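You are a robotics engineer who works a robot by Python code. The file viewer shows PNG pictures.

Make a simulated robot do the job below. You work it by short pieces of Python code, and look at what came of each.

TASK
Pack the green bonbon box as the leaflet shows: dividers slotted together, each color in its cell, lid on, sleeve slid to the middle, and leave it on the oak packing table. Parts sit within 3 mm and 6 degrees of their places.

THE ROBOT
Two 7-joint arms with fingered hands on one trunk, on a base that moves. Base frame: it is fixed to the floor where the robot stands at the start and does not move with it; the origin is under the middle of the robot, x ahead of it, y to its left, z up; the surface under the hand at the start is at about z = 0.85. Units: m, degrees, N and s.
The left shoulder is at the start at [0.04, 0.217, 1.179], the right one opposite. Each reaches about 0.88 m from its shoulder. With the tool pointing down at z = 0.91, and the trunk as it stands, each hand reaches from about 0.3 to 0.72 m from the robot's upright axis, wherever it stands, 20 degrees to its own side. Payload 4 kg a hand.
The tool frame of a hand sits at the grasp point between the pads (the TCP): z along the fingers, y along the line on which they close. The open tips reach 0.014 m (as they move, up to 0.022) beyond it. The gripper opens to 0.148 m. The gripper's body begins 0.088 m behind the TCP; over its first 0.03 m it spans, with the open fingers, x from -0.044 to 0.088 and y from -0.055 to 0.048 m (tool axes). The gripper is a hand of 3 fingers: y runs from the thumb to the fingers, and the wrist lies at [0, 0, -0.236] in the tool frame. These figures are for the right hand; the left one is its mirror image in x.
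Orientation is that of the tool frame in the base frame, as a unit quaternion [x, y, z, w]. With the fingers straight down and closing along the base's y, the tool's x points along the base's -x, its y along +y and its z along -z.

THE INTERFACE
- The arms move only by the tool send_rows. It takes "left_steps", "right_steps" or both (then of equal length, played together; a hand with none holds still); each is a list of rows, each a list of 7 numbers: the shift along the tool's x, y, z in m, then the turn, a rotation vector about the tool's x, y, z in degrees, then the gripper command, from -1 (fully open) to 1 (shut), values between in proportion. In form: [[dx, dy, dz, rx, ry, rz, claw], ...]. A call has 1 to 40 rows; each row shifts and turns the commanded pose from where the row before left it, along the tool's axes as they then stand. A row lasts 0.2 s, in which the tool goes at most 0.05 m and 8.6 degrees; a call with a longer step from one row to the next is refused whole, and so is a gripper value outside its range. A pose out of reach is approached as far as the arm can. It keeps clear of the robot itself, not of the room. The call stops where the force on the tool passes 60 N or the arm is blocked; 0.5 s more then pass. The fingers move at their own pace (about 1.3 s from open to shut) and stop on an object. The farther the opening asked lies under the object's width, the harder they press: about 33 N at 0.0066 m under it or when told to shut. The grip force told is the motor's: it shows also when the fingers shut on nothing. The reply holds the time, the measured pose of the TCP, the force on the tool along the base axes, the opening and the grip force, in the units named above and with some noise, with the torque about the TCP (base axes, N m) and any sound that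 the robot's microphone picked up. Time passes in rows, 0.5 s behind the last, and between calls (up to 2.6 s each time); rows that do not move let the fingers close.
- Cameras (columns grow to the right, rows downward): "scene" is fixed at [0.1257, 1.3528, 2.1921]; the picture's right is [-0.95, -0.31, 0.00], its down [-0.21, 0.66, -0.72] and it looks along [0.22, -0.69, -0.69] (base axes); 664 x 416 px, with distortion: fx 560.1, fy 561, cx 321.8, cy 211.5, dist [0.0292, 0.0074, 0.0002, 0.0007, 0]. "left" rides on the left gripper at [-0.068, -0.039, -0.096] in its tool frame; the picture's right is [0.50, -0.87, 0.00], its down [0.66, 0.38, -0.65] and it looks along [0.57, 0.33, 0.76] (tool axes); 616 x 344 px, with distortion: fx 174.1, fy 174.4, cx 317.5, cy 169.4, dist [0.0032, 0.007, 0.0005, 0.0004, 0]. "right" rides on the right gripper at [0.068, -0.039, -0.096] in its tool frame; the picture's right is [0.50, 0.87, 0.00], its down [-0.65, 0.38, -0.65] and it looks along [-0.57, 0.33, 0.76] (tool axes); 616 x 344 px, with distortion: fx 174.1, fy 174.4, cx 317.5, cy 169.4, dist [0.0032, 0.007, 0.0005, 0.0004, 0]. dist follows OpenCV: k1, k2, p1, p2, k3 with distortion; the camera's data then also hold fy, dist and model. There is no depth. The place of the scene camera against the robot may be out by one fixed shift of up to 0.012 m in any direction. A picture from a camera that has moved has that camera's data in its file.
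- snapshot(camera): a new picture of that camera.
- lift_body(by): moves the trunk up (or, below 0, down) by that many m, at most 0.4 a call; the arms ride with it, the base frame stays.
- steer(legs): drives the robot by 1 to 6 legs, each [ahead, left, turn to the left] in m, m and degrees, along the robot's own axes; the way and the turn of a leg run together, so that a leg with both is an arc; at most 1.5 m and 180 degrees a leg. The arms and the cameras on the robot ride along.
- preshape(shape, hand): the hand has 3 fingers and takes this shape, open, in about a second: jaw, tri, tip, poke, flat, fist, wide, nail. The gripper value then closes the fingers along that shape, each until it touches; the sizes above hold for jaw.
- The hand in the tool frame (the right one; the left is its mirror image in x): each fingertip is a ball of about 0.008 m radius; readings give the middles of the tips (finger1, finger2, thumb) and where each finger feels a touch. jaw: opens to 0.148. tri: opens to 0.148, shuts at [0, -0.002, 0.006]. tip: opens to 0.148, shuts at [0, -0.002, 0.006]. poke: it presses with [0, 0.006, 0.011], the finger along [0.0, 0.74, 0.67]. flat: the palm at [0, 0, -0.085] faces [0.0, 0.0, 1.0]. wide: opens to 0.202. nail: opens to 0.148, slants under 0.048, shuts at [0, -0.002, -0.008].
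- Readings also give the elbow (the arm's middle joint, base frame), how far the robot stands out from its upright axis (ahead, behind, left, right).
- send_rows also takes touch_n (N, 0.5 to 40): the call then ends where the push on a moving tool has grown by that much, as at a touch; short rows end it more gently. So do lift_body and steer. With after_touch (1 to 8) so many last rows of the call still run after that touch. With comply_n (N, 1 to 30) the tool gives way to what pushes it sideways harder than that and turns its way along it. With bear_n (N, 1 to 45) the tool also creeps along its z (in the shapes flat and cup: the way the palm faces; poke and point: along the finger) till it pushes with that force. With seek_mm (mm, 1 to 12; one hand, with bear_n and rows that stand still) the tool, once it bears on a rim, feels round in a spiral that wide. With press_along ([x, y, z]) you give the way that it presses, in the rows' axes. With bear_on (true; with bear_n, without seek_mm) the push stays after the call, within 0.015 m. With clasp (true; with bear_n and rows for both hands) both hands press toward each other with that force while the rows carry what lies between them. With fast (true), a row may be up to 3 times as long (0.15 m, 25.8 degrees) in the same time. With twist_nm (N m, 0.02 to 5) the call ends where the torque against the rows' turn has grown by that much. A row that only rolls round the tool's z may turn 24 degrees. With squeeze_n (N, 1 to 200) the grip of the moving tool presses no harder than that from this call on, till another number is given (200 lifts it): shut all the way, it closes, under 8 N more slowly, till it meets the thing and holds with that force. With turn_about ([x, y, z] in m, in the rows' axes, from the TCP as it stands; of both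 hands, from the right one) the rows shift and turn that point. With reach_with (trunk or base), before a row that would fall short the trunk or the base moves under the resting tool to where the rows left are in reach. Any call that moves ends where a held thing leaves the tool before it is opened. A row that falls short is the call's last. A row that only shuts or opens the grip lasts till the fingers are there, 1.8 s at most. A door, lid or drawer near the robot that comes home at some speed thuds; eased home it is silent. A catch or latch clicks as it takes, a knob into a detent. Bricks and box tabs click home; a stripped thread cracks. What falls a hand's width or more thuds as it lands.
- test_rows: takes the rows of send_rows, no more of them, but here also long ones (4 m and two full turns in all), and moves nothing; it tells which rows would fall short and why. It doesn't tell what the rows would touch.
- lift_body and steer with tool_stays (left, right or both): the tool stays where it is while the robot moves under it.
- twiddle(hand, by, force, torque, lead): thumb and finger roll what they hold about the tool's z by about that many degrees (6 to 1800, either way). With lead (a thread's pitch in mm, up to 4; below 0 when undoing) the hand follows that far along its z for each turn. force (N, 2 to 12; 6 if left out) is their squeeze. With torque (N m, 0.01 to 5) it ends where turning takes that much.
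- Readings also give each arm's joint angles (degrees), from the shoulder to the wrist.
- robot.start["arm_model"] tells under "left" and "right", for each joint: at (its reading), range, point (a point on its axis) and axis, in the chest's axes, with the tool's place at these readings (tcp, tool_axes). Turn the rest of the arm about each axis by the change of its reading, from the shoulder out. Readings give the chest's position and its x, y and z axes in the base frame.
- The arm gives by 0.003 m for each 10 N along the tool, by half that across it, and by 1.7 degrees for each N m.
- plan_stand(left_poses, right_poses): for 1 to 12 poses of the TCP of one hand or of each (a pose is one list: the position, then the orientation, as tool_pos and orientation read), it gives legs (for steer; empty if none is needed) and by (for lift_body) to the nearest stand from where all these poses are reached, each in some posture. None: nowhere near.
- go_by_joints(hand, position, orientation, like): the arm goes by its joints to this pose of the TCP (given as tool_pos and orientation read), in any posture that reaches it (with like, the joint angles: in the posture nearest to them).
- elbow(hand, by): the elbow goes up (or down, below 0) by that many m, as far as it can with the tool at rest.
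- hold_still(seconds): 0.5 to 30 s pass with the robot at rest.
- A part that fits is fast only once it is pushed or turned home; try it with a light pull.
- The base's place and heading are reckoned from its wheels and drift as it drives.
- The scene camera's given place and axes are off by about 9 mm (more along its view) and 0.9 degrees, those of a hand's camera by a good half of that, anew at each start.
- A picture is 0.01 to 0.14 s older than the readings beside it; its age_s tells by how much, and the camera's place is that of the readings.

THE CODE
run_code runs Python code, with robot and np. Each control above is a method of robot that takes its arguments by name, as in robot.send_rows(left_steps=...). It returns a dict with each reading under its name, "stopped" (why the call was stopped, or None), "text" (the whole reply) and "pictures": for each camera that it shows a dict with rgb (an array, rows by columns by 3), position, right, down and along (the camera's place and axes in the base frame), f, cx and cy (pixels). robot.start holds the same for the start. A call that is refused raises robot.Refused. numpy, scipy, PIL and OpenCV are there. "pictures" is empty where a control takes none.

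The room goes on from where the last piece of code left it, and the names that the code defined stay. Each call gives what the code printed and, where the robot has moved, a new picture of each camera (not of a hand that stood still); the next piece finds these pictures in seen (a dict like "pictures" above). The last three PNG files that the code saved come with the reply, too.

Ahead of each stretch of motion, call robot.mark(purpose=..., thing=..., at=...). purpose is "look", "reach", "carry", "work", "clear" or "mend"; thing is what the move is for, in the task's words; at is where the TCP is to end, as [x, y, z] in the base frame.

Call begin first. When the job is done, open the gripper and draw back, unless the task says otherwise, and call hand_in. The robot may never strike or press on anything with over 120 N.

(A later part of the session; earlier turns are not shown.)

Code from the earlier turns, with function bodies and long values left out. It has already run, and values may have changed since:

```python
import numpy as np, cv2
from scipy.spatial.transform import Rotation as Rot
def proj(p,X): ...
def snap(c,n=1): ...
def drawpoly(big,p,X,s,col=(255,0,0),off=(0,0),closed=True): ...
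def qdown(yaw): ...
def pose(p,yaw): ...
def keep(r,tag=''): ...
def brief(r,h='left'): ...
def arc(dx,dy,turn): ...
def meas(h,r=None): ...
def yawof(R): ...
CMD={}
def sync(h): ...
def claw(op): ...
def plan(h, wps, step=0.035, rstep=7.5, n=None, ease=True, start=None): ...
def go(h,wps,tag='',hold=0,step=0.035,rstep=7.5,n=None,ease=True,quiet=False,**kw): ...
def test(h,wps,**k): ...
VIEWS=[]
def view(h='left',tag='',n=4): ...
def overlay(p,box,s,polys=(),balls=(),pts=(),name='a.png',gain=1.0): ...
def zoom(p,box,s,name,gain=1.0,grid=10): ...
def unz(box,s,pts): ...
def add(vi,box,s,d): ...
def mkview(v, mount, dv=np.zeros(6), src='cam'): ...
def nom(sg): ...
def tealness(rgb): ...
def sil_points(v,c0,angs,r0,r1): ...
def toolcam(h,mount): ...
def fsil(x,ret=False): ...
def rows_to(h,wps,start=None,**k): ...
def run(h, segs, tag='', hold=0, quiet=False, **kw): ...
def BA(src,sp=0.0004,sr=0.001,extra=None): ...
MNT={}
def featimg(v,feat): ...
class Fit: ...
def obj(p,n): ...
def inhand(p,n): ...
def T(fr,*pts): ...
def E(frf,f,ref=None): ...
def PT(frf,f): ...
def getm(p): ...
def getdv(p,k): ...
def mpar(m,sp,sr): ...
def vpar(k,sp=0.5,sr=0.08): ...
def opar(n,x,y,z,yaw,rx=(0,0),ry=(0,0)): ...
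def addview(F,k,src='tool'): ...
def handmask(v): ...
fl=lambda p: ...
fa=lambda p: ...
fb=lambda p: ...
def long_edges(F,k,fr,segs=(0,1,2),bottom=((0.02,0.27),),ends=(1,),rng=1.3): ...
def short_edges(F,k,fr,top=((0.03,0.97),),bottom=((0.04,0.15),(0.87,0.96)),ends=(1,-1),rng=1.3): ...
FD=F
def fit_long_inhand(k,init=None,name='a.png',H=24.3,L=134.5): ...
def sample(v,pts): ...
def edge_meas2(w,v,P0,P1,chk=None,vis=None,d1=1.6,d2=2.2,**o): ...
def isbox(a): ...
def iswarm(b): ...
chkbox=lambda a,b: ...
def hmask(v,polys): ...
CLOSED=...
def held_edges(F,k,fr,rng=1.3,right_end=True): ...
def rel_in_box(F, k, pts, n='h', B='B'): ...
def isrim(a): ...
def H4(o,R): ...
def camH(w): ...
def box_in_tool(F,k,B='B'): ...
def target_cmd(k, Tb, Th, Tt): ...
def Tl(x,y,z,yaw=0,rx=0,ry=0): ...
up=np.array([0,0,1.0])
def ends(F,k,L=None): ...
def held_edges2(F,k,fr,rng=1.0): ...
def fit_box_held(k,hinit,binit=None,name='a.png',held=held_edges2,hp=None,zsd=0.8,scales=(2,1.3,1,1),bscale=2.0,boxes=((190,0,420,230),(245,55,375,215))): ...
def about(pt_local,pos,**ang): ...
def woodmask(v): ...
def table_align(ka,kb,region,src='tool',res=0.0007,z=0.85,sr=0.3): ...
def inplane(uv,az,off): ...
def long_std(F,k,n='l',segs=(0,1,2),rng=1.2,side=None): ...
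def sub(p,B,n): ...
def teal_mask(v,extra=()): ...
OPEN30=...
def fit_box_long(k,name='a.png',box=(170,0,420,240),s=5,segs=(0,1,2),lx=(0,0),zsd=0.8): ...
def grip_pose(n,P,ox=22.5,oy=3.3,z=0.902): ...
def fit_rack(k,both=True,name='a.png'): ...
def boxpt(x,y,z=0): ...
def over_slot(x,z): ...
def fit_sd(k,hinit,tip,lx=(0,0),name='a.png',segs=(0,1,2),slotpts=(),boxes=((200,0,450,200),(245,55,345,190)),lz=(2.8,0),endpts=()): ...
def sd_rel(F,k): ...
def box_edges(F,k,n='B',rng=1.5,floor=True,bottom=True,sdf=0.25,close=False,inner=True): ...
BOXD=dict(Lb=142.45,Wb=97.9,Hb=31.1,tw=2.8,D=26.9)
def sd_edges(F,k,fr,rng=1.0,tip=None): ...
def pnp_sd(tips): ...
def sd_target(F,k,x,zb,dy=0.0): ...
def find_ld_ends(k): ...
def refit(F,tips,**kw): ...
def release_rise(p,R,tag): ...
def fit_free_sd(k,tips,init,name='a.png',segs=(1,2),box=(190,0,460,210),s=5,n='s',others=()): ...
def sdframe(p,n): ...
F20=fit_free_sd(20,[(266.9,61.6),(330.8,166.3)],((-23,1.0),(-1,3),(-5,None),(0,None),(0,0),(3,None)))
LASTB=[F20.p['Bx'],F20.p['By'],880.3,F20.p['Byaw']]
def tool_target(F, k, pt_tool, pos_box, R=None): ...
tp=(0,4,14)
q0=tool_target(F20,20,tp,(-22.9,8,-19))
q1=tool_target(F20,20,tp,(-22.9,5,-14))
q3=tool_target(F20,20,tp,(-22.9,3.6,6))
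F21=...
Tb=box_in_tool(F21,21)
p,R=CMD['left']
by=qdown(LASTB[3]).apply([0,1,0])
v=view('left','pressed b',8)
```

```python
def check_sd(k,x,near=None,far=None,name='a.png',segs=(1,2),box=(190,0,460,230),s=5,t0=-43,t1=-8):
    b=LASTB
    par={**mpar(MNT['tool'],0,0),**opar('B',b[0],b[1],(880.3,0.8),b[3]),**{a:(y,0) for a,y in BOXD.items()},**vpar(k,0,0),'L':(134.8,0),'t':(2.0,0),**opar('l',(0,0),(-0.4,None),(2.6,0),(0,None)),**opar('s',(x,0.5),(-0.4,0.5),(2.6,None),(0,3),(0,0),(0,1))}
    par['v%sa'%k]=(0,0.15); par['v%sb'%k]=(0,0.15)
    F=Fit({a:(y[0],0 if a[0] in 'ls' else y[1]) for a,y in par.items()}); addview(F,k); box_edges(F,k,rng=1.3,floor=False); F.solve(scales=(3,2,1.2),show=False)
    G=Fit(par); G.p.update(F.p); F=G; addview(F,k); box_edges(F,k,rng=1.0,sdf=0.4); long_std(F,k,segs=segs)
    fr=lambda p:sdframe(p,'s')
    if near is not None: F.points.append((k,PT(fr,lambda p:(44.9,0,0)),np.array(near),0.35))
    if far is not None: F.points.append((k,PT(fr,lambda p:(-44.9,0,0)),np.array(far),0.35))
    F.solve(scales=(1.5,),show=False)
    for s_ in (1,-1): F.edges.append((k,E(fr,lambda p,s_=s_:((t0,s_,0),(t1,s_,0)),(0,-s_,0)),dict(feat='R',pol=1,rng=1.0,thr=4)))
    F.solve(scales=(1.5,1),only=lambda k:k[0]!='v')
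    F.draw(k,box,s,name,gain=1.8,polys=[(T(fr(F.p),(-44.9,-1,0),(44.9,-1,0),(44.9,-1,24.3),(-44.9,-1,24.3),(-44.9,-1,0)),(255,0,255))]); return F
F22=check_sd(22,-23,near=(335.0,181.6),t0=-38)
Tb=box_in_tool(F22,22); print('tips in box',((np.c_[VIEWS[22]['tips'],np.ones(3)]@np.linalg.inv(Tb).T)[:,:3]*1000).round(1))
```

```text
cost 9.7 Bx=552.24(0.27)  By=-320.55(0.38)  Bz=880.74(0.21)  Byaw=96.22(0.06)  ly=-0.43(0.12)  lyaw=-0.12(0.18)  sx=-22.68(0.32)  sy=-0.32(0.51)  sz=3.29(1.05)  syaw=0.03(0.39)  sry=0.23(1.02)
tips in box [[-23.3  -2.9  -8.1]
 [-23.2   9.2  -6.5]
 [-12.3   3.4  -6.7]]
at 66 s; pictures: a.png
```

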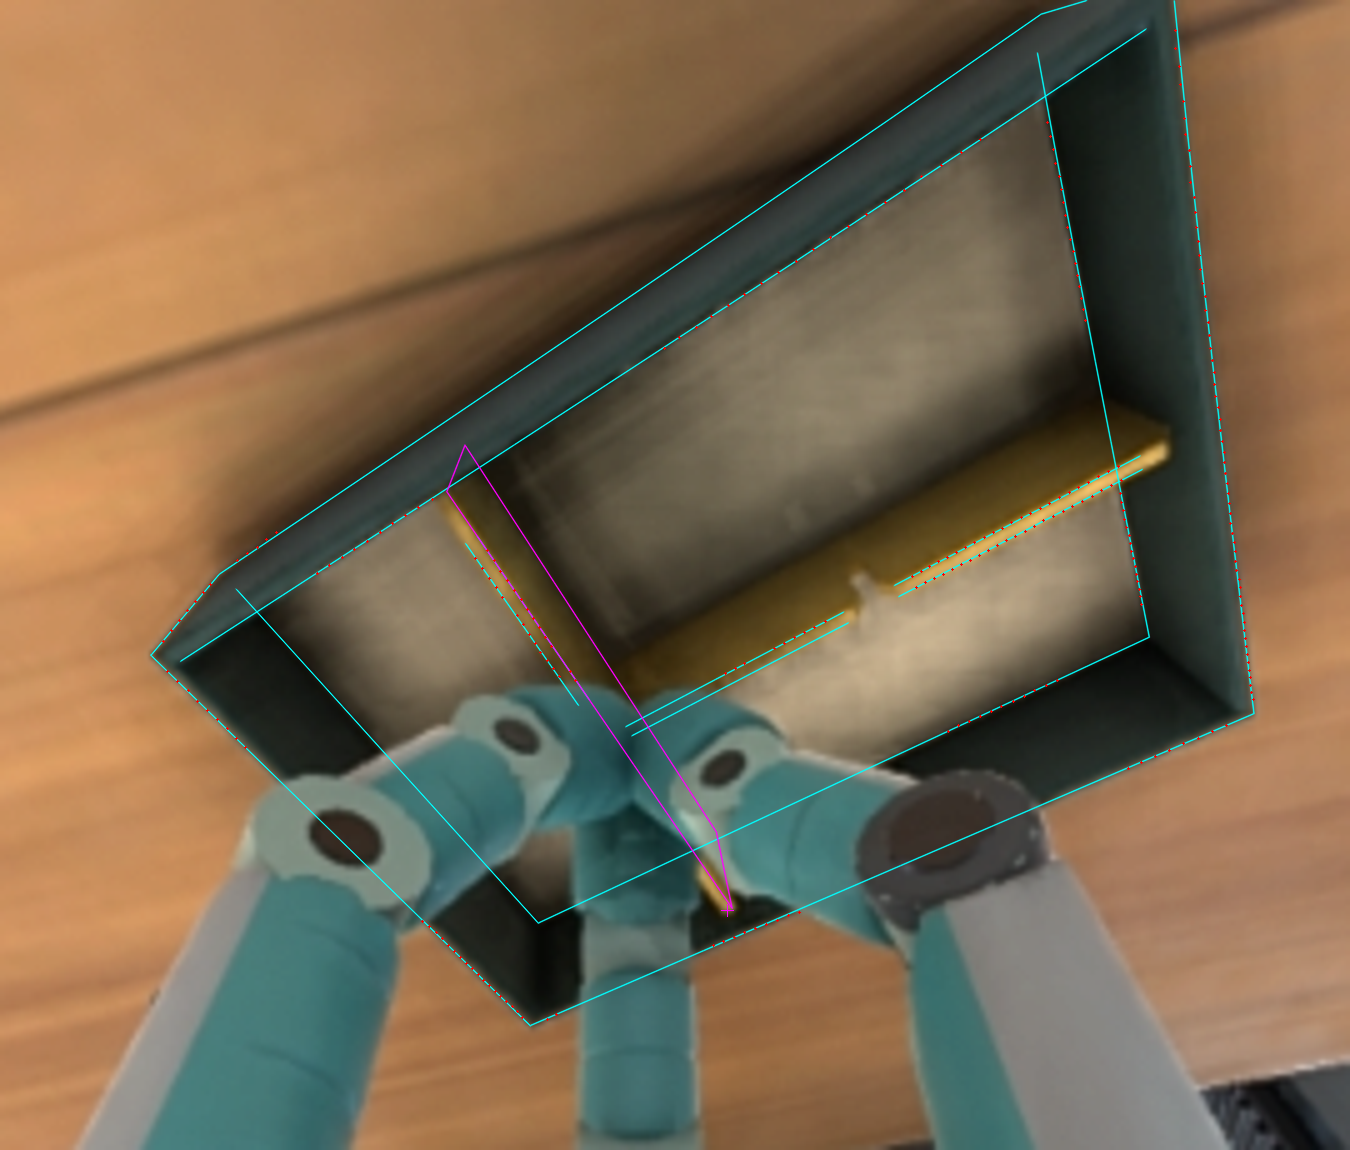

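```python
LASTB=[F22.p['Bx'],F22.p['By'],880.5,F22.p['Byaw']]
p,R=CMD['left']
pg,Rg=grip_pose('a',FD.p,ox=21.0,oy=2.0); print(pg)
robot.mark(purpose='reach',thing='short divider',at=[float(pg[0]),float(pg[1]),0.88])
r=run('left',[([(p+0.012*up,R,None)],dict(n=2,ease=False)),([(p+[0,0.03,0.035],qdown(10),claw(0.03)),([0.535,0.15,0.935],qdown(72),None),(pg+[0,-0.012,0.012],Rg,None)],dict(step=0.042)),([(pg,Rg,None)],dict(n=2,ease=False))],'to short a',hold=1)
v=view('left','above short a',8); v['mask']=hmask(v,OPEN30); k=len(VIEWS)-1
F23=fit_rack(k,both=False); F23.report()
Tt=box_in_tool(F23,k,'a'); print(k,'a in tool',(Tt[:3,3]*1000).round(2),np.degrees(Rot.from_matrix(Tt[:3,:3]).as_rotvec()).round(2))
```

```text
[0.52476553 0.23677753 0.902     ]
to short a rows 19 stopped None pos [0.5252 0.2376 0.8993] yaw 80.43 err mm [ 0.4  0.8 -2.7] eang [-0.19 -0.31 -0.32]
   F [0.1, 0.7, -1.0] M [0.0, 0.0, 0.02] open 0.0302 grip 0.1 J [75.7, 111.0, -89.9, 123.6, -119.9, 90.4, 0.5]
   tips [[-0.0197, 0.0117, 0.006], [0.0212, 0.0117, 0.0054], [0.0001, -0.0234, 0.0056]]
cost 5.9 v23x=0.49(0.95)  v23y=-0.68(0.39)  v23z=-0.86(0.89)  v23a=0.01(0.15)  v23b=0.22(0.38)  v23c=0.09(0.12)
[0:23 n54 -0.04/0.17] [1:23 n54 -0.11/0.10] [2:23 n7 0.39/0.03] [3:23 n5 -0.09/0.21] [4:23 n3 -0.05/0.14]
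23 a in tool [-20.88  -1.26  18.95] [-1.73 -0.16 -0.23]
at 71 s; pictures: scene, left, a.png
```

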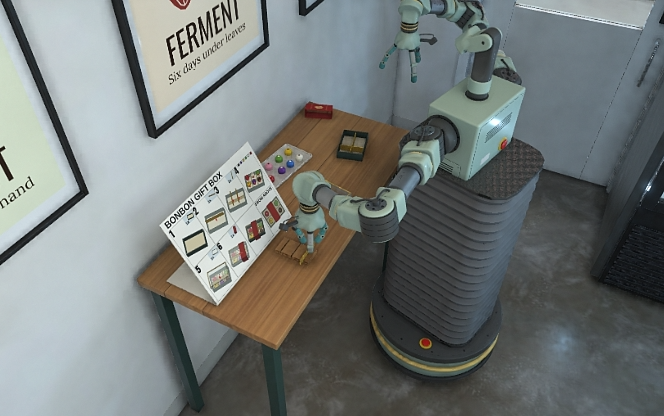

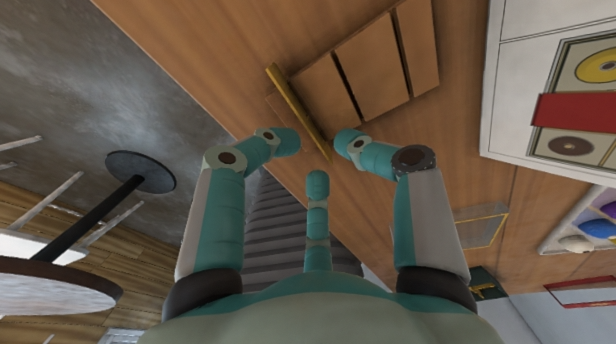

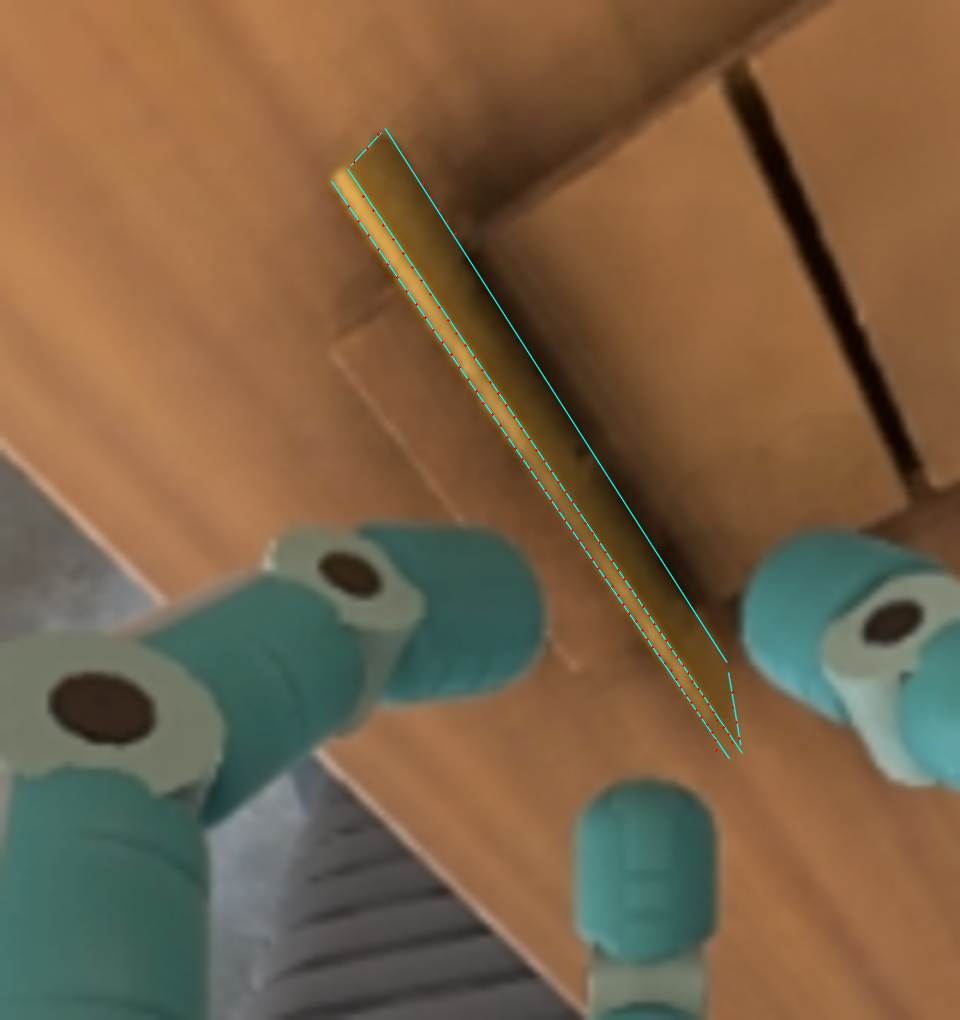

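```python
p,R=CMD['left']
pq=p+R.apply([0.0007,0.0016,0.0184])
r=run('left',[([(pq+0.013*up,R,None),(pq,R,claw(0.026))],dict(n=4,ease=False)),([(pq,R,1.0)],dict(n=4,ease=False))],'close short a',hold=3,squeeze_n=5)
v=view('left','closed short a',8); v['mask']=hmask(v,CLOSED)
zoom(v,(240,55,380,215),6,'b.png',1.4,20)
```

```text
close short a rows 11 stopped None pos [0.5223 0.2377 0.8807] yaw 80.35 err mm [-0.8  1.4 -2.9] eang [-0.19 -0.31 -0.41]
   F [1.1, 0.3, 0.3] M [-0.03, 0.0, 0.0] open 0.0074 grip 5.4 J [75.3, 110.4, -93.6, 123.6, -120.6, 85.9, 3.1]
   tips [[-0.008, 0.0046, 0.0042], [0.0059, 0.004, 0.0036], [-0.0002, -0.0093, 0.0048]]
   extra left_mean force [0.23, 0.01, 0.07]
   extra left_touch [[-0.0042, 0.0005, 0.0043], [0.004, -0.0002, 0.0043], [0.0002, -0.0038, 0.0051]]
   extra right_mean force [-0.04, -0.19, 0.1]
at 75 s; pictures: scene, left, b.png
```

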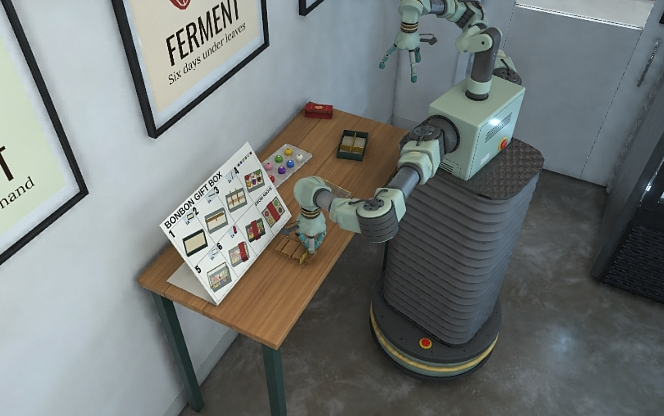

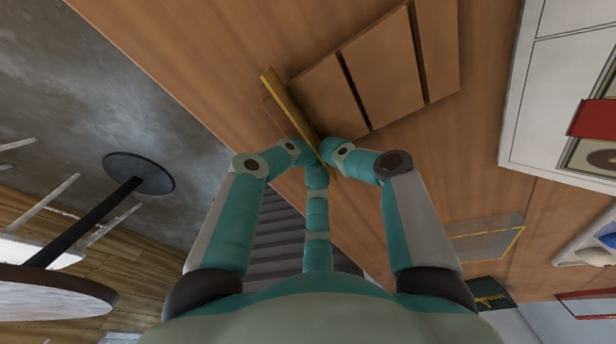

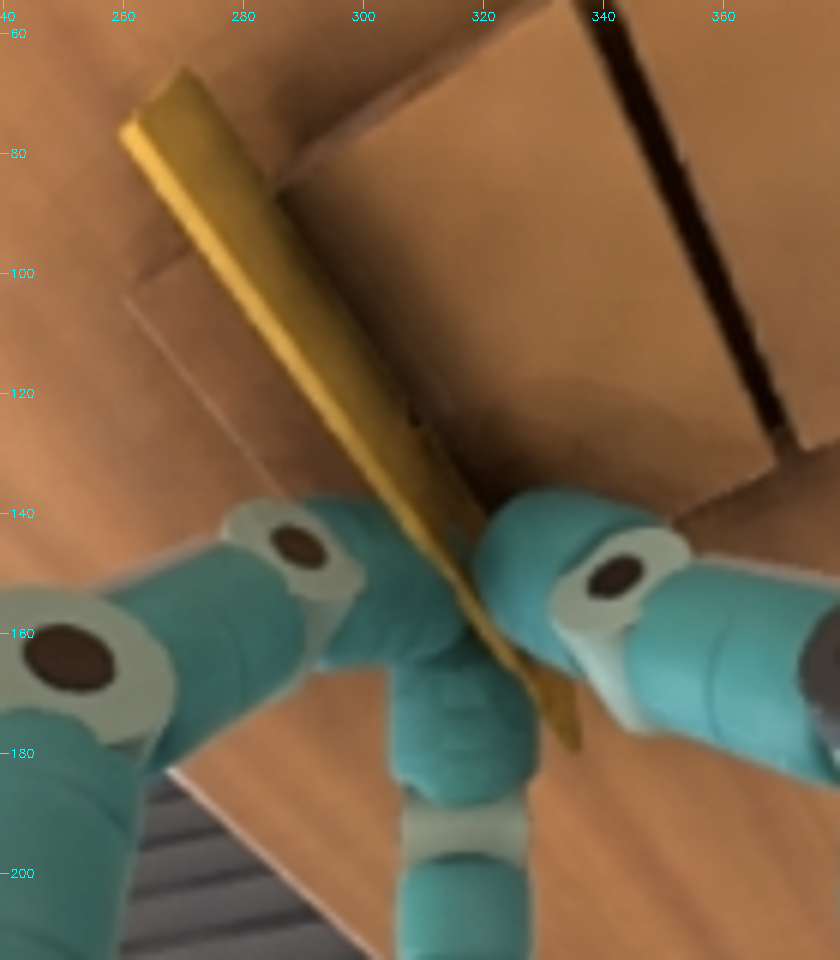

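```python
ps,Rs=over_slot(23,0.911); ps=ps+Rs.apply([-0.0012,0,0]); print(ps)
p,R=CMD['left']
robot.mark(purpose='carry',thing='short divider',at=[float(ps[0]),float(ps[1]),0.884])
r=run('left',[([(p+0.012*up,R,None)],dict(n=2,ease=False)),([(p+0.04*up,R,None),([0.53,0.12,0.94],qdown(69),None),([0.535,-0.295,0.94],qdown(11),None),(ps+0.016*up,Rs,None)],dict(step=0.036)),([(ps,Rs,None)],dict(n=3,ease=False))],'carry short a',hold=2)
v=view('left','short a over box',8); v['mask']=hmask(v,CLOSED)
zoom(v,(245,55,345,190),8,'b.png',1.5,10); print(len(VIEWS)-1)
zoom(v,(150,0,420,230),5,'a.png',1.6,20)
```

```text
[ 0.53383521 -0.34267545  0.911     ]
carry short a rows 25 stopped None pos [ 0.532  -0.3423  0.9113] yaw 6.07 err mm [-1.8  0.4  0.3] eang [-0.11 -0.12 -0.15]
   F [-0.1, -0.3, -0.2] M [0.01, 0.01, -0.01] open 0.0073 grip 5.3 J [84.1, 15.7, -88.7, 101.8, -131.7, 110.4, -9.9]
   tips [[-0.0059, 0.0041, 0.0034], [0.0059, 0.004, 0.0036], [-0.0002, -0.0093, 0.0048]]
   extra left_mean force [-0.22, -0.22, -0.07]
   extra left_touch [[-0.0031, 0.0011, 0.0042], [0.0042, 0.0007, 0.0041], [-0.0004, -0.0038, 0.0052]]
   extra right_mean force [-0.15, -0.22, -0.08]
25
at 81 s; pictures: scene, left, b.png, a.png
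```

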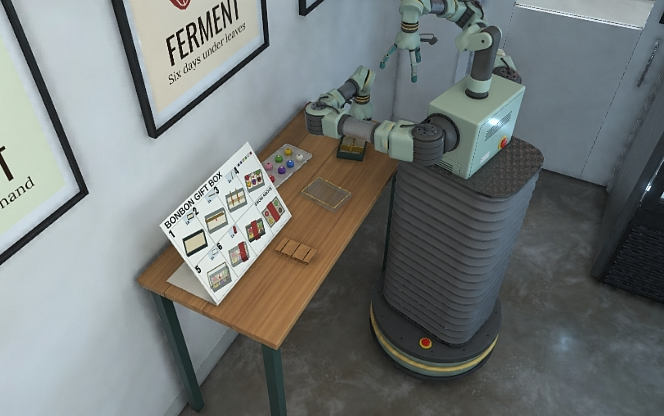

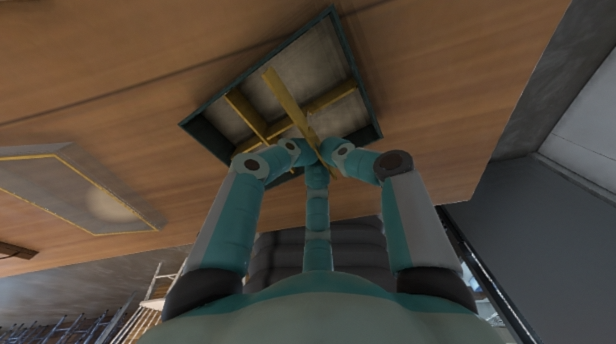

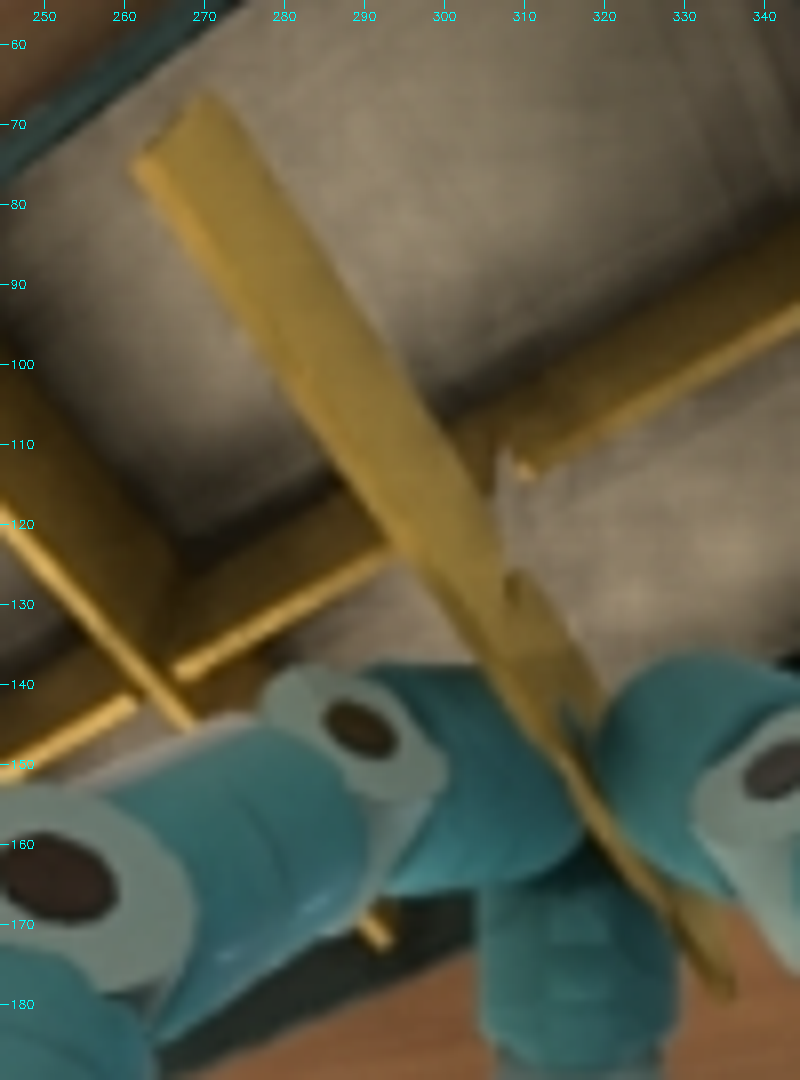

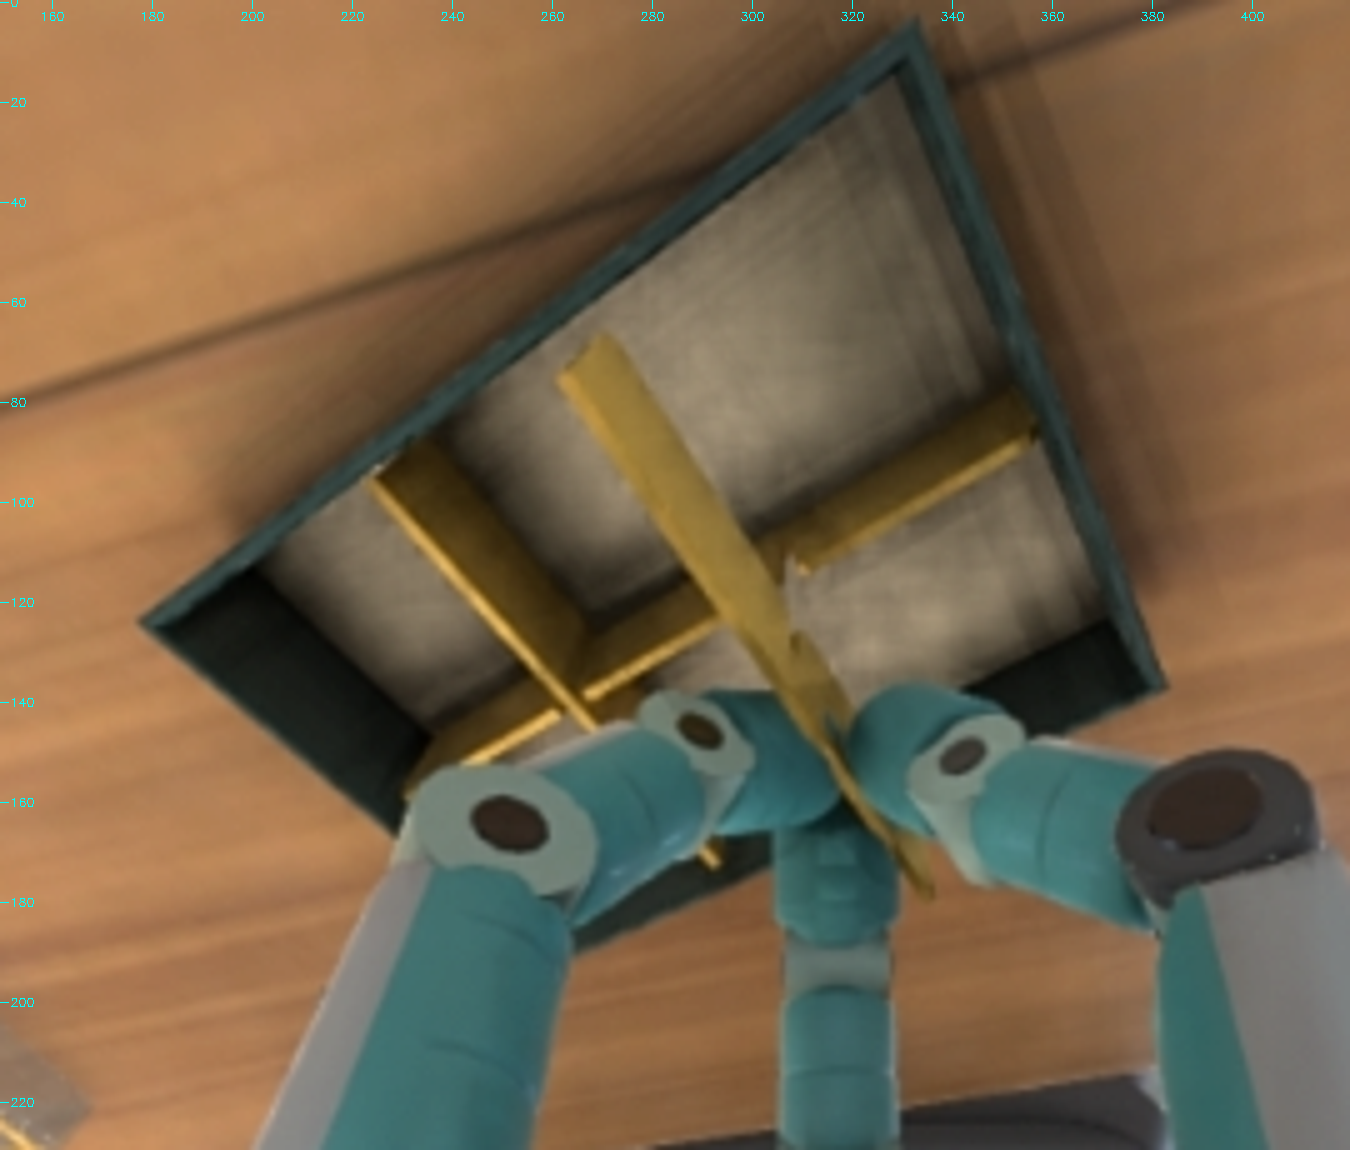

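```python
tips25=np.array([(262.0,74.6),(335.4,178.5)]); x=pnp_sd(tips25); print(x)
bx=((160,0,410,200),(245,55,345,190))
F25=fit_sd(25,((x[0],2),(x[1],1),(x[2],2),(x[3],2),(-1,None),(x[4],2)),tips25,lx=(0.2,0),lz=(2.6,0),boxes=bx); F25.report(); print(sd_rel(F25,25))
G=check_sd(25,-23,near=(292.6,172.4),far=(223.9,95.3),name='b.png',box=(160,0,410,200),s=4)
```

```text
[-20.48218756  -2.78420537   1.63812614  -0.09794876  -0.03423733]
cost 30.1 Bx=551.73(0.33)  By=-320.07(0.42)  Bz=881.01(0.35)  Byaw=96.23(0.07)  ly=-0.45(0.08)  lyaw=-0.24(0.11)  hx=-20.28(0.10)  hy=-2.37(0.32)  hz=1.97(0.81)  hyaw=0.18(0.25)  hrx=-1.06(0.31)  hry=0.04(0.64)  ch=3.00(0.50)
[0:25 n49 0.18/0.45] [1:25 n40 0.16/0.12] [2:25 n25 0.06/0.08] [3:25 n4 0.12/0.04] [4:25 n28 -0.05/0.18] [5:25 n5 -0.14/0.09] [6:25 n49 -0.09/0.42] [7:25 n30 -0.10/0.09] [8:25 n4 0.10/0.02] [9:25 n5 0.14/0.03] [10:25 n14 0.13/0.14] [11:25 n14 0.08/0.07] [12:25 n13 0.06/0.10] [13:25 n19 0.07/0.05] [14:('h', 25) n28 -0.28/0.24] [15:('h', 25) n7 -0.12/0.28] [16:('h', 25) n15 0.00/0.22] [17:('h', 25) n6 -0.05/0.13] [18:('h', 25) n7 -0.06/0.19]
points [[-0.6, 0.2], [0.2, 0.4]]
[[ 22.51 -43.01  -4.04]
 [ 22.25   1.89  -4.05]
 [ 21.99  46.79  -4.05]
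 [ 22.86 -43.01 -28.34]
 [ 22.6    1.89 -28.35]
 [ 22.34  46.79 -28.35]]
cost 22.2 Bx=551.80(0.31)  By=-320.18(0.46)  Bz=880.91(0.37)  Byaw=96.22(0.07)  ly=-0.42(0.10)  lyaw=-0.25(0.13)  sx=-22.90(0.43)  sy=-0.39(0.36)  sz=3.23(0.75)  syaw=0.11(0.60)  sry=0.05(0.84)
at 81 s; pictures: a.png, b.png
```

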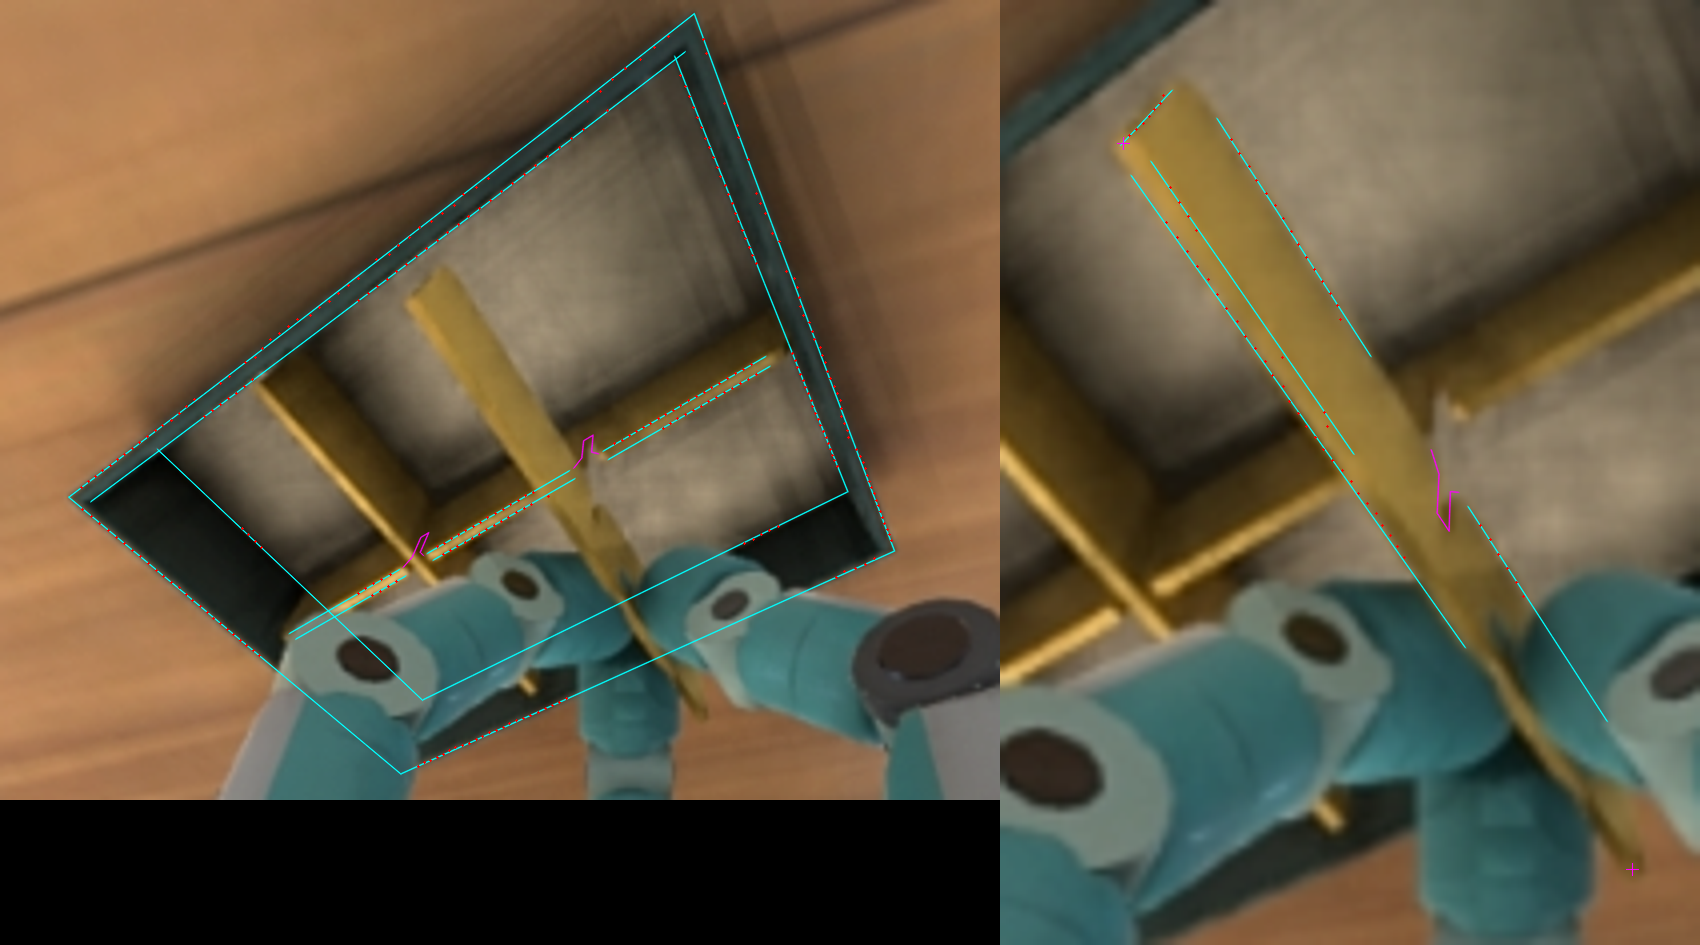

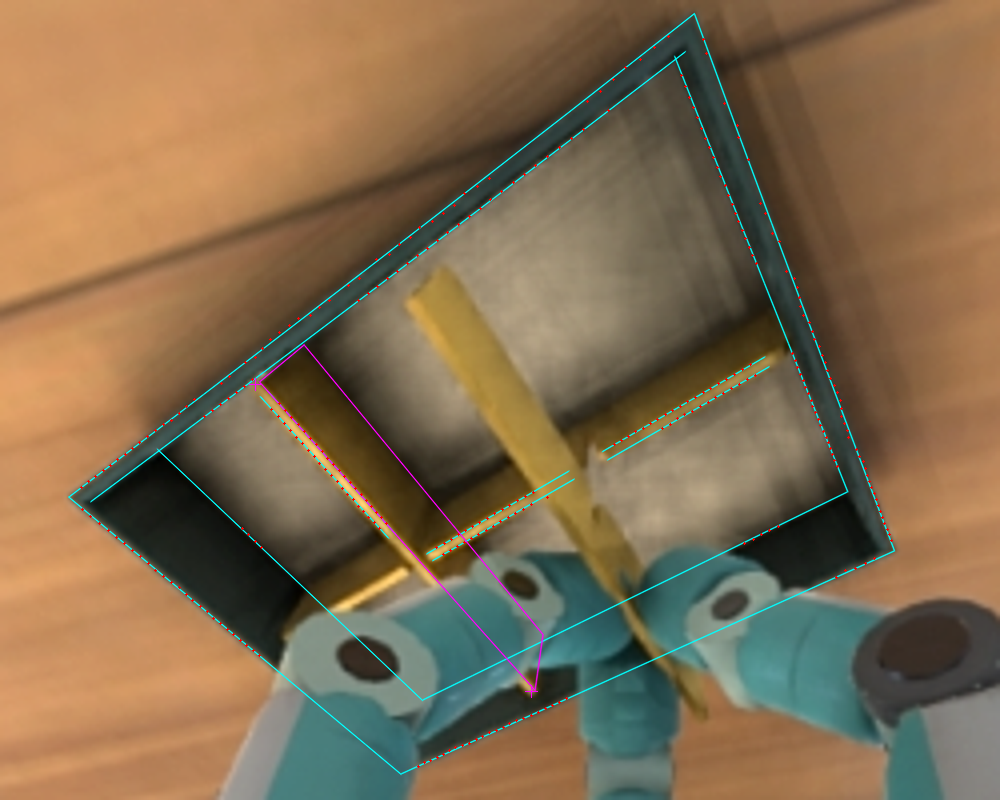

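```python
LASTB=[F25.p['Bx'],F25.p['By'],880.5,F25.p['Byaw']]
pD,RD=sd_target(F25,25,23,1.5,dy=0.15); p,R=CMD['left']; print(p,pD,np.degrees((R.inv()*RD).as_rotvec()))
pD[:2]=p[:2]+0.85*(pD[:2]-p[:2])
r=run('left',[([(np.r_[pD[:2],p[2]-0.002],RD,None)],dict(n=2,ease=False)),([(pD,RD,None)],dict(n=2,ease=False))],'short a at rim',hold=2,touch_n=2.5)
v=view('left','short a at rim',8); v['mask']=hmask(v,CLOSED)
F26=refit(F25,tips25,lx=(0.15,0),boxes=bx)
```

```text
[ 0.53383521 -0.34267545  0.911     ] [ 0.53616284 -0.3431727   0.90541355] [ 0.82271793 -0.00929706 -0.57145995]
short a at rim rows 6 stopped None pos [ 0.5338 -0.3417  0.905 ] yaw 6.54 err mm [-2.   1.4 -0.4] eang [ 0.02 -0.06 -0.26]
   F [0.3, 0.5, 0.3] M [-0.02, 0.0, 0.0] open 0.0073 grip 5.0 J [83.5, 16.0, -88.7, 101.6, -132.3, 109.6, -9.5]
   tips [[-0.0059, 0.0041, 0.0034], [0.0059, 0.004, 0.0036], [-0.0002, -0.0093, 0.0048]]
   extra left_mean force [0.13, -0.13, 0.3]
   extra left_touch [[-0.0035, 0.0012, 0.0046], [0.0045, 0.0008, 0.0044], [-0.0004, -0.0033, 0.0047]]
   extra right_mean force [0.17, -0.03, -0.04]
cost 22.3 Bx=550.04(0.31)  By=-318.92(0.40)  Bz=879.92(0.35)  Byaw=96.18(0.09)  ly=-0.46(0.11)  lyaw=-0.15(0.15)  hx=-20.60(0.10)  hy=-2.51(0.25)  hz=1.57(0.58)  hyaw=0.29(0.24)  hrx=-1.08(0.28)  hry=-0.29(0.53)  ch=3.00(0.50)
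26 [[22.97, -46.97, 0.4], [23.03, -2.07, 0.65], [23.09, 42.83, 0.9], [23.11, -46.84, -23.9], [23.17, -1.94, -23.65], [23.24, 42.96, -23.4]]
at 83 s; pictures: scene, left, a.png
```

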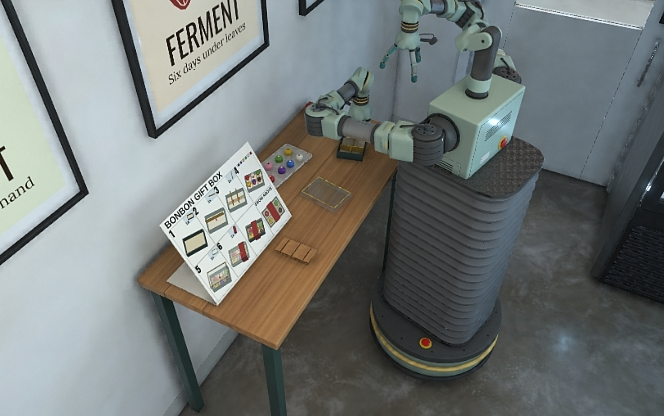

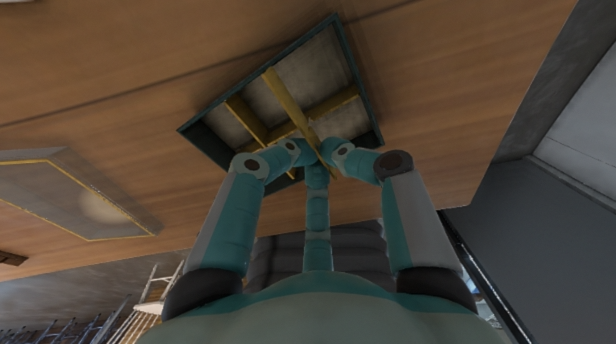

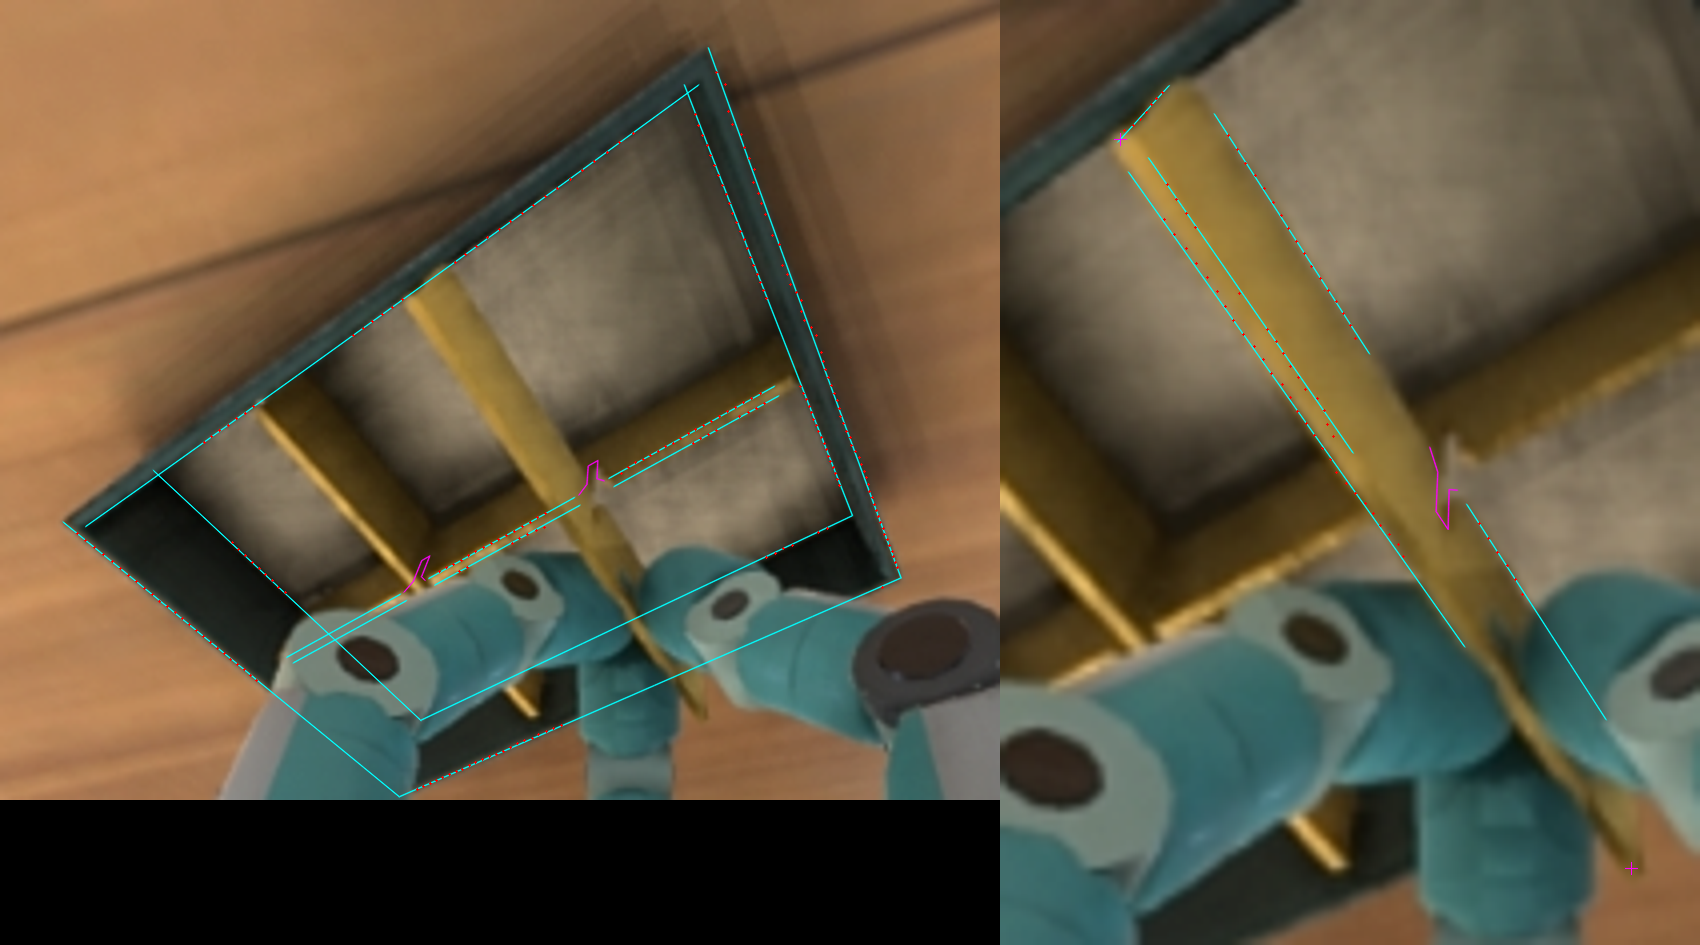

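```python
p,R=CMD['left']; by=qdown(LASTB[3]).apply([0,1,0])
r=run('left',[([(p+0.0009*by-0.0015*up,R,None)],dict(n=2,ease=False))],'short a trim',hold=2,touch_n=2.5)
v=view('left','short a trim',8); v['mask']=hmask(v,CLOSED)
F27=refit(F26,tips25,lx=(0.15,0),boxes=bx)
```

```text
short a trim rows 4 stopped None pos [ 0.5324 -0.3416  0.9046] yaw 6.54 err mm [-2.5  1.6  0.7] eang [ 0.02 -0.06 -0.26]
   F [-0.2, -0.4, 0.5] M [0.0, 0.0, -0.02] open 0.0073 grip 5.2 J [83.3, 16.0, -88.8, 101.9, -132.4, 109.5, -9.1]
   tips [[-0.0059, 0.0041, 0.0034], [0.0059, 0.004, 0.0036], [-0.0002, -0.0093, 0.0048]]
   extra left_mean force [-0.3, 0.01, -0.25]
   extra left_touch [[-0.0035, 0.0013, 0.0041], [0.0037, 0.0005, 0.0036], [0.0006, -0.0041, 0.005]]
   extra right_mean force [-0.27, -0.07, 0.07]
cost 20.4 Bx=550.85(0.30)  By=-318.99(0.39)  Bz=880.95(0.33)  Byaw=96.23(0.09)  ly=-0.50(0.10)  lyaw=-0.09(0.14)  hx=-20.34(0.09)  hy=-2.42(0.26)  hz=1.69(0.64)  hyaw=0.31(0.23)  hrx=-0.97(0.29)  hry=-0.31(0.54)  ch=3.00(0.50)
27 [[22.55, -44.72, 1.94], [22.56, 0.18, 2.27], [22.56, 45.08, 2.6], [22.66, -44.54, -22.36], [22.66, 0.36, -22.03], [22.67, 45.26, -21.69]]
at 84 s; pictures: scene, a.png
```

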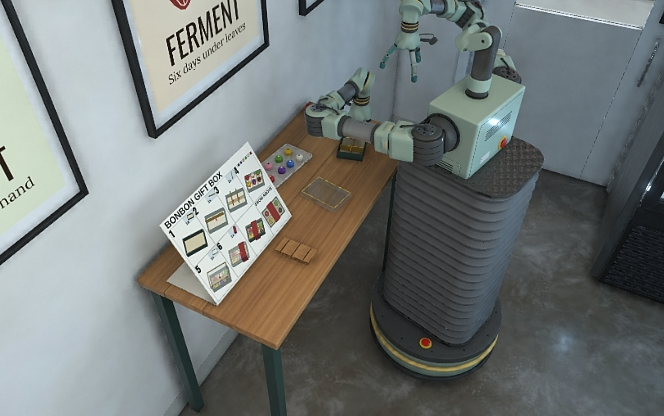

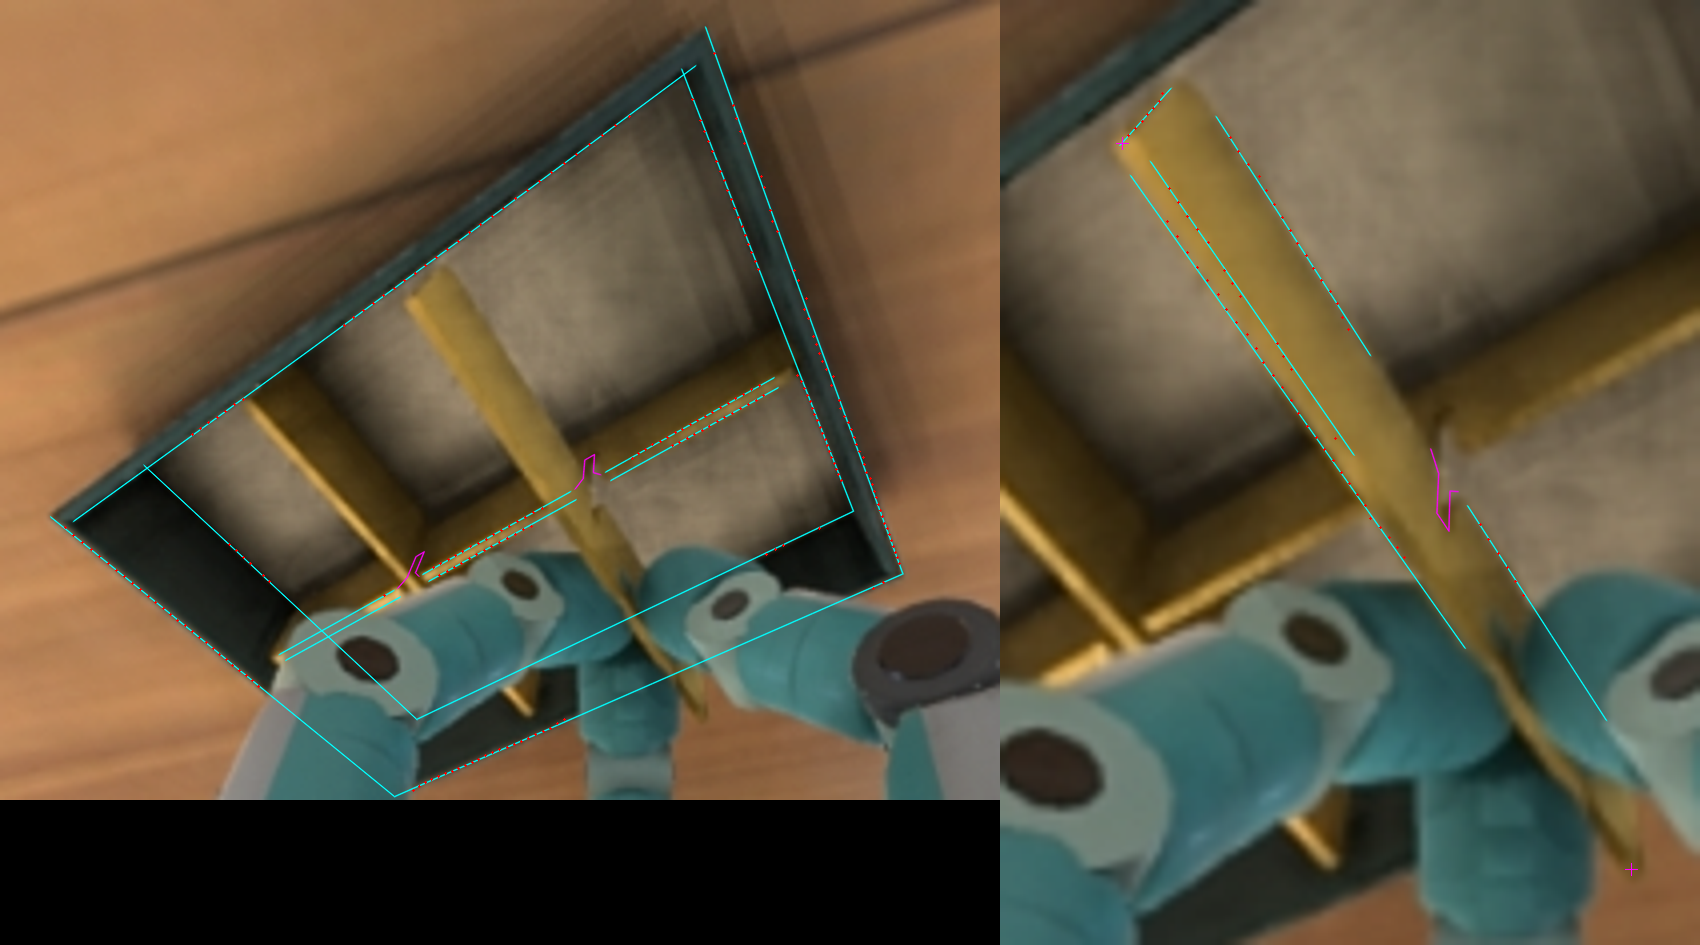

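```python
p,R=CMD['left']; bxv=qdown(LASTB[3]).apply([1,0,0])
robot.mark(purpose='work',thing='short divider',at=[float(p[0]),float(p[1]),float(p[2]-0.0185)])
r=run('left',[([(p+0.0003*bxv-0.0001*by-0.003*up,R,None),(p+0.0003*bxv-0.0001*by-0.0185*up,R,None)],dict(step=0.0016,ease=False))],'short a slide',hold=2,touch_n=2.0)
v=view('left','short a slid',8); v['mask']=hmask(v,CLOSED)
F28=refit(F27,tips25,lx=(0.15,0),boxes=bx,segs=(2,))
```

```text
short a slide rows 14 stopped None pos [ 0.5357 -0.3438  0.8864] yaw 6.54 err mm [ 0.6 -0.3  1. ] eang [ 0.02 -0.06 -0.26]
   F [0.5, 1.5, -0.6] M [-0.02, -0.04, 0.01] open 0.0075 grip 4.9 J [81.6, 15.9, -89.8, 101.0, -133.5, 107.8, -9.0]
   tips [[-0.0059, 0.0041, 0.0034], [0.0059, 0.004, 0.0036], [-0.0002, -0.0093, 0.0048]]
   extra left_mean force [-0.26, 0.24, 0.22]
   extra left_touch [[-0.0035, 0.0009, 0.0039], None, [0.0002, -0.004, 0.0049]]
   extra right_mean force [0.17, 0.19, 0.43]
cost 15.9 Bx=552.67(0.23)  By=-320.52(0.36)  Bz=880.95(0.35)  Byaw=96.37(0.10)  ly=-0.74(0.33)  lyaw=-0.22(0.41)  hx=-20.51(0.12)  hy=-2.06(0.35)  hz=1.99(0.97)  hyaw=-0.32(0.27)  hrx=-1.42(0.27)  hry=1.74(0.70)  ch=3.00(0.50)
28 [[22.44, -45.3, 22.02], [22.81, -0.42, 20.74], [23.18, 44.46, 19.45], [22.74, -46.0, -2.27], [23.11, -1.12, -3.55], [23.48, 43.76, -4.84]]
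at 87 s; pictures: scene, left, a.png
```

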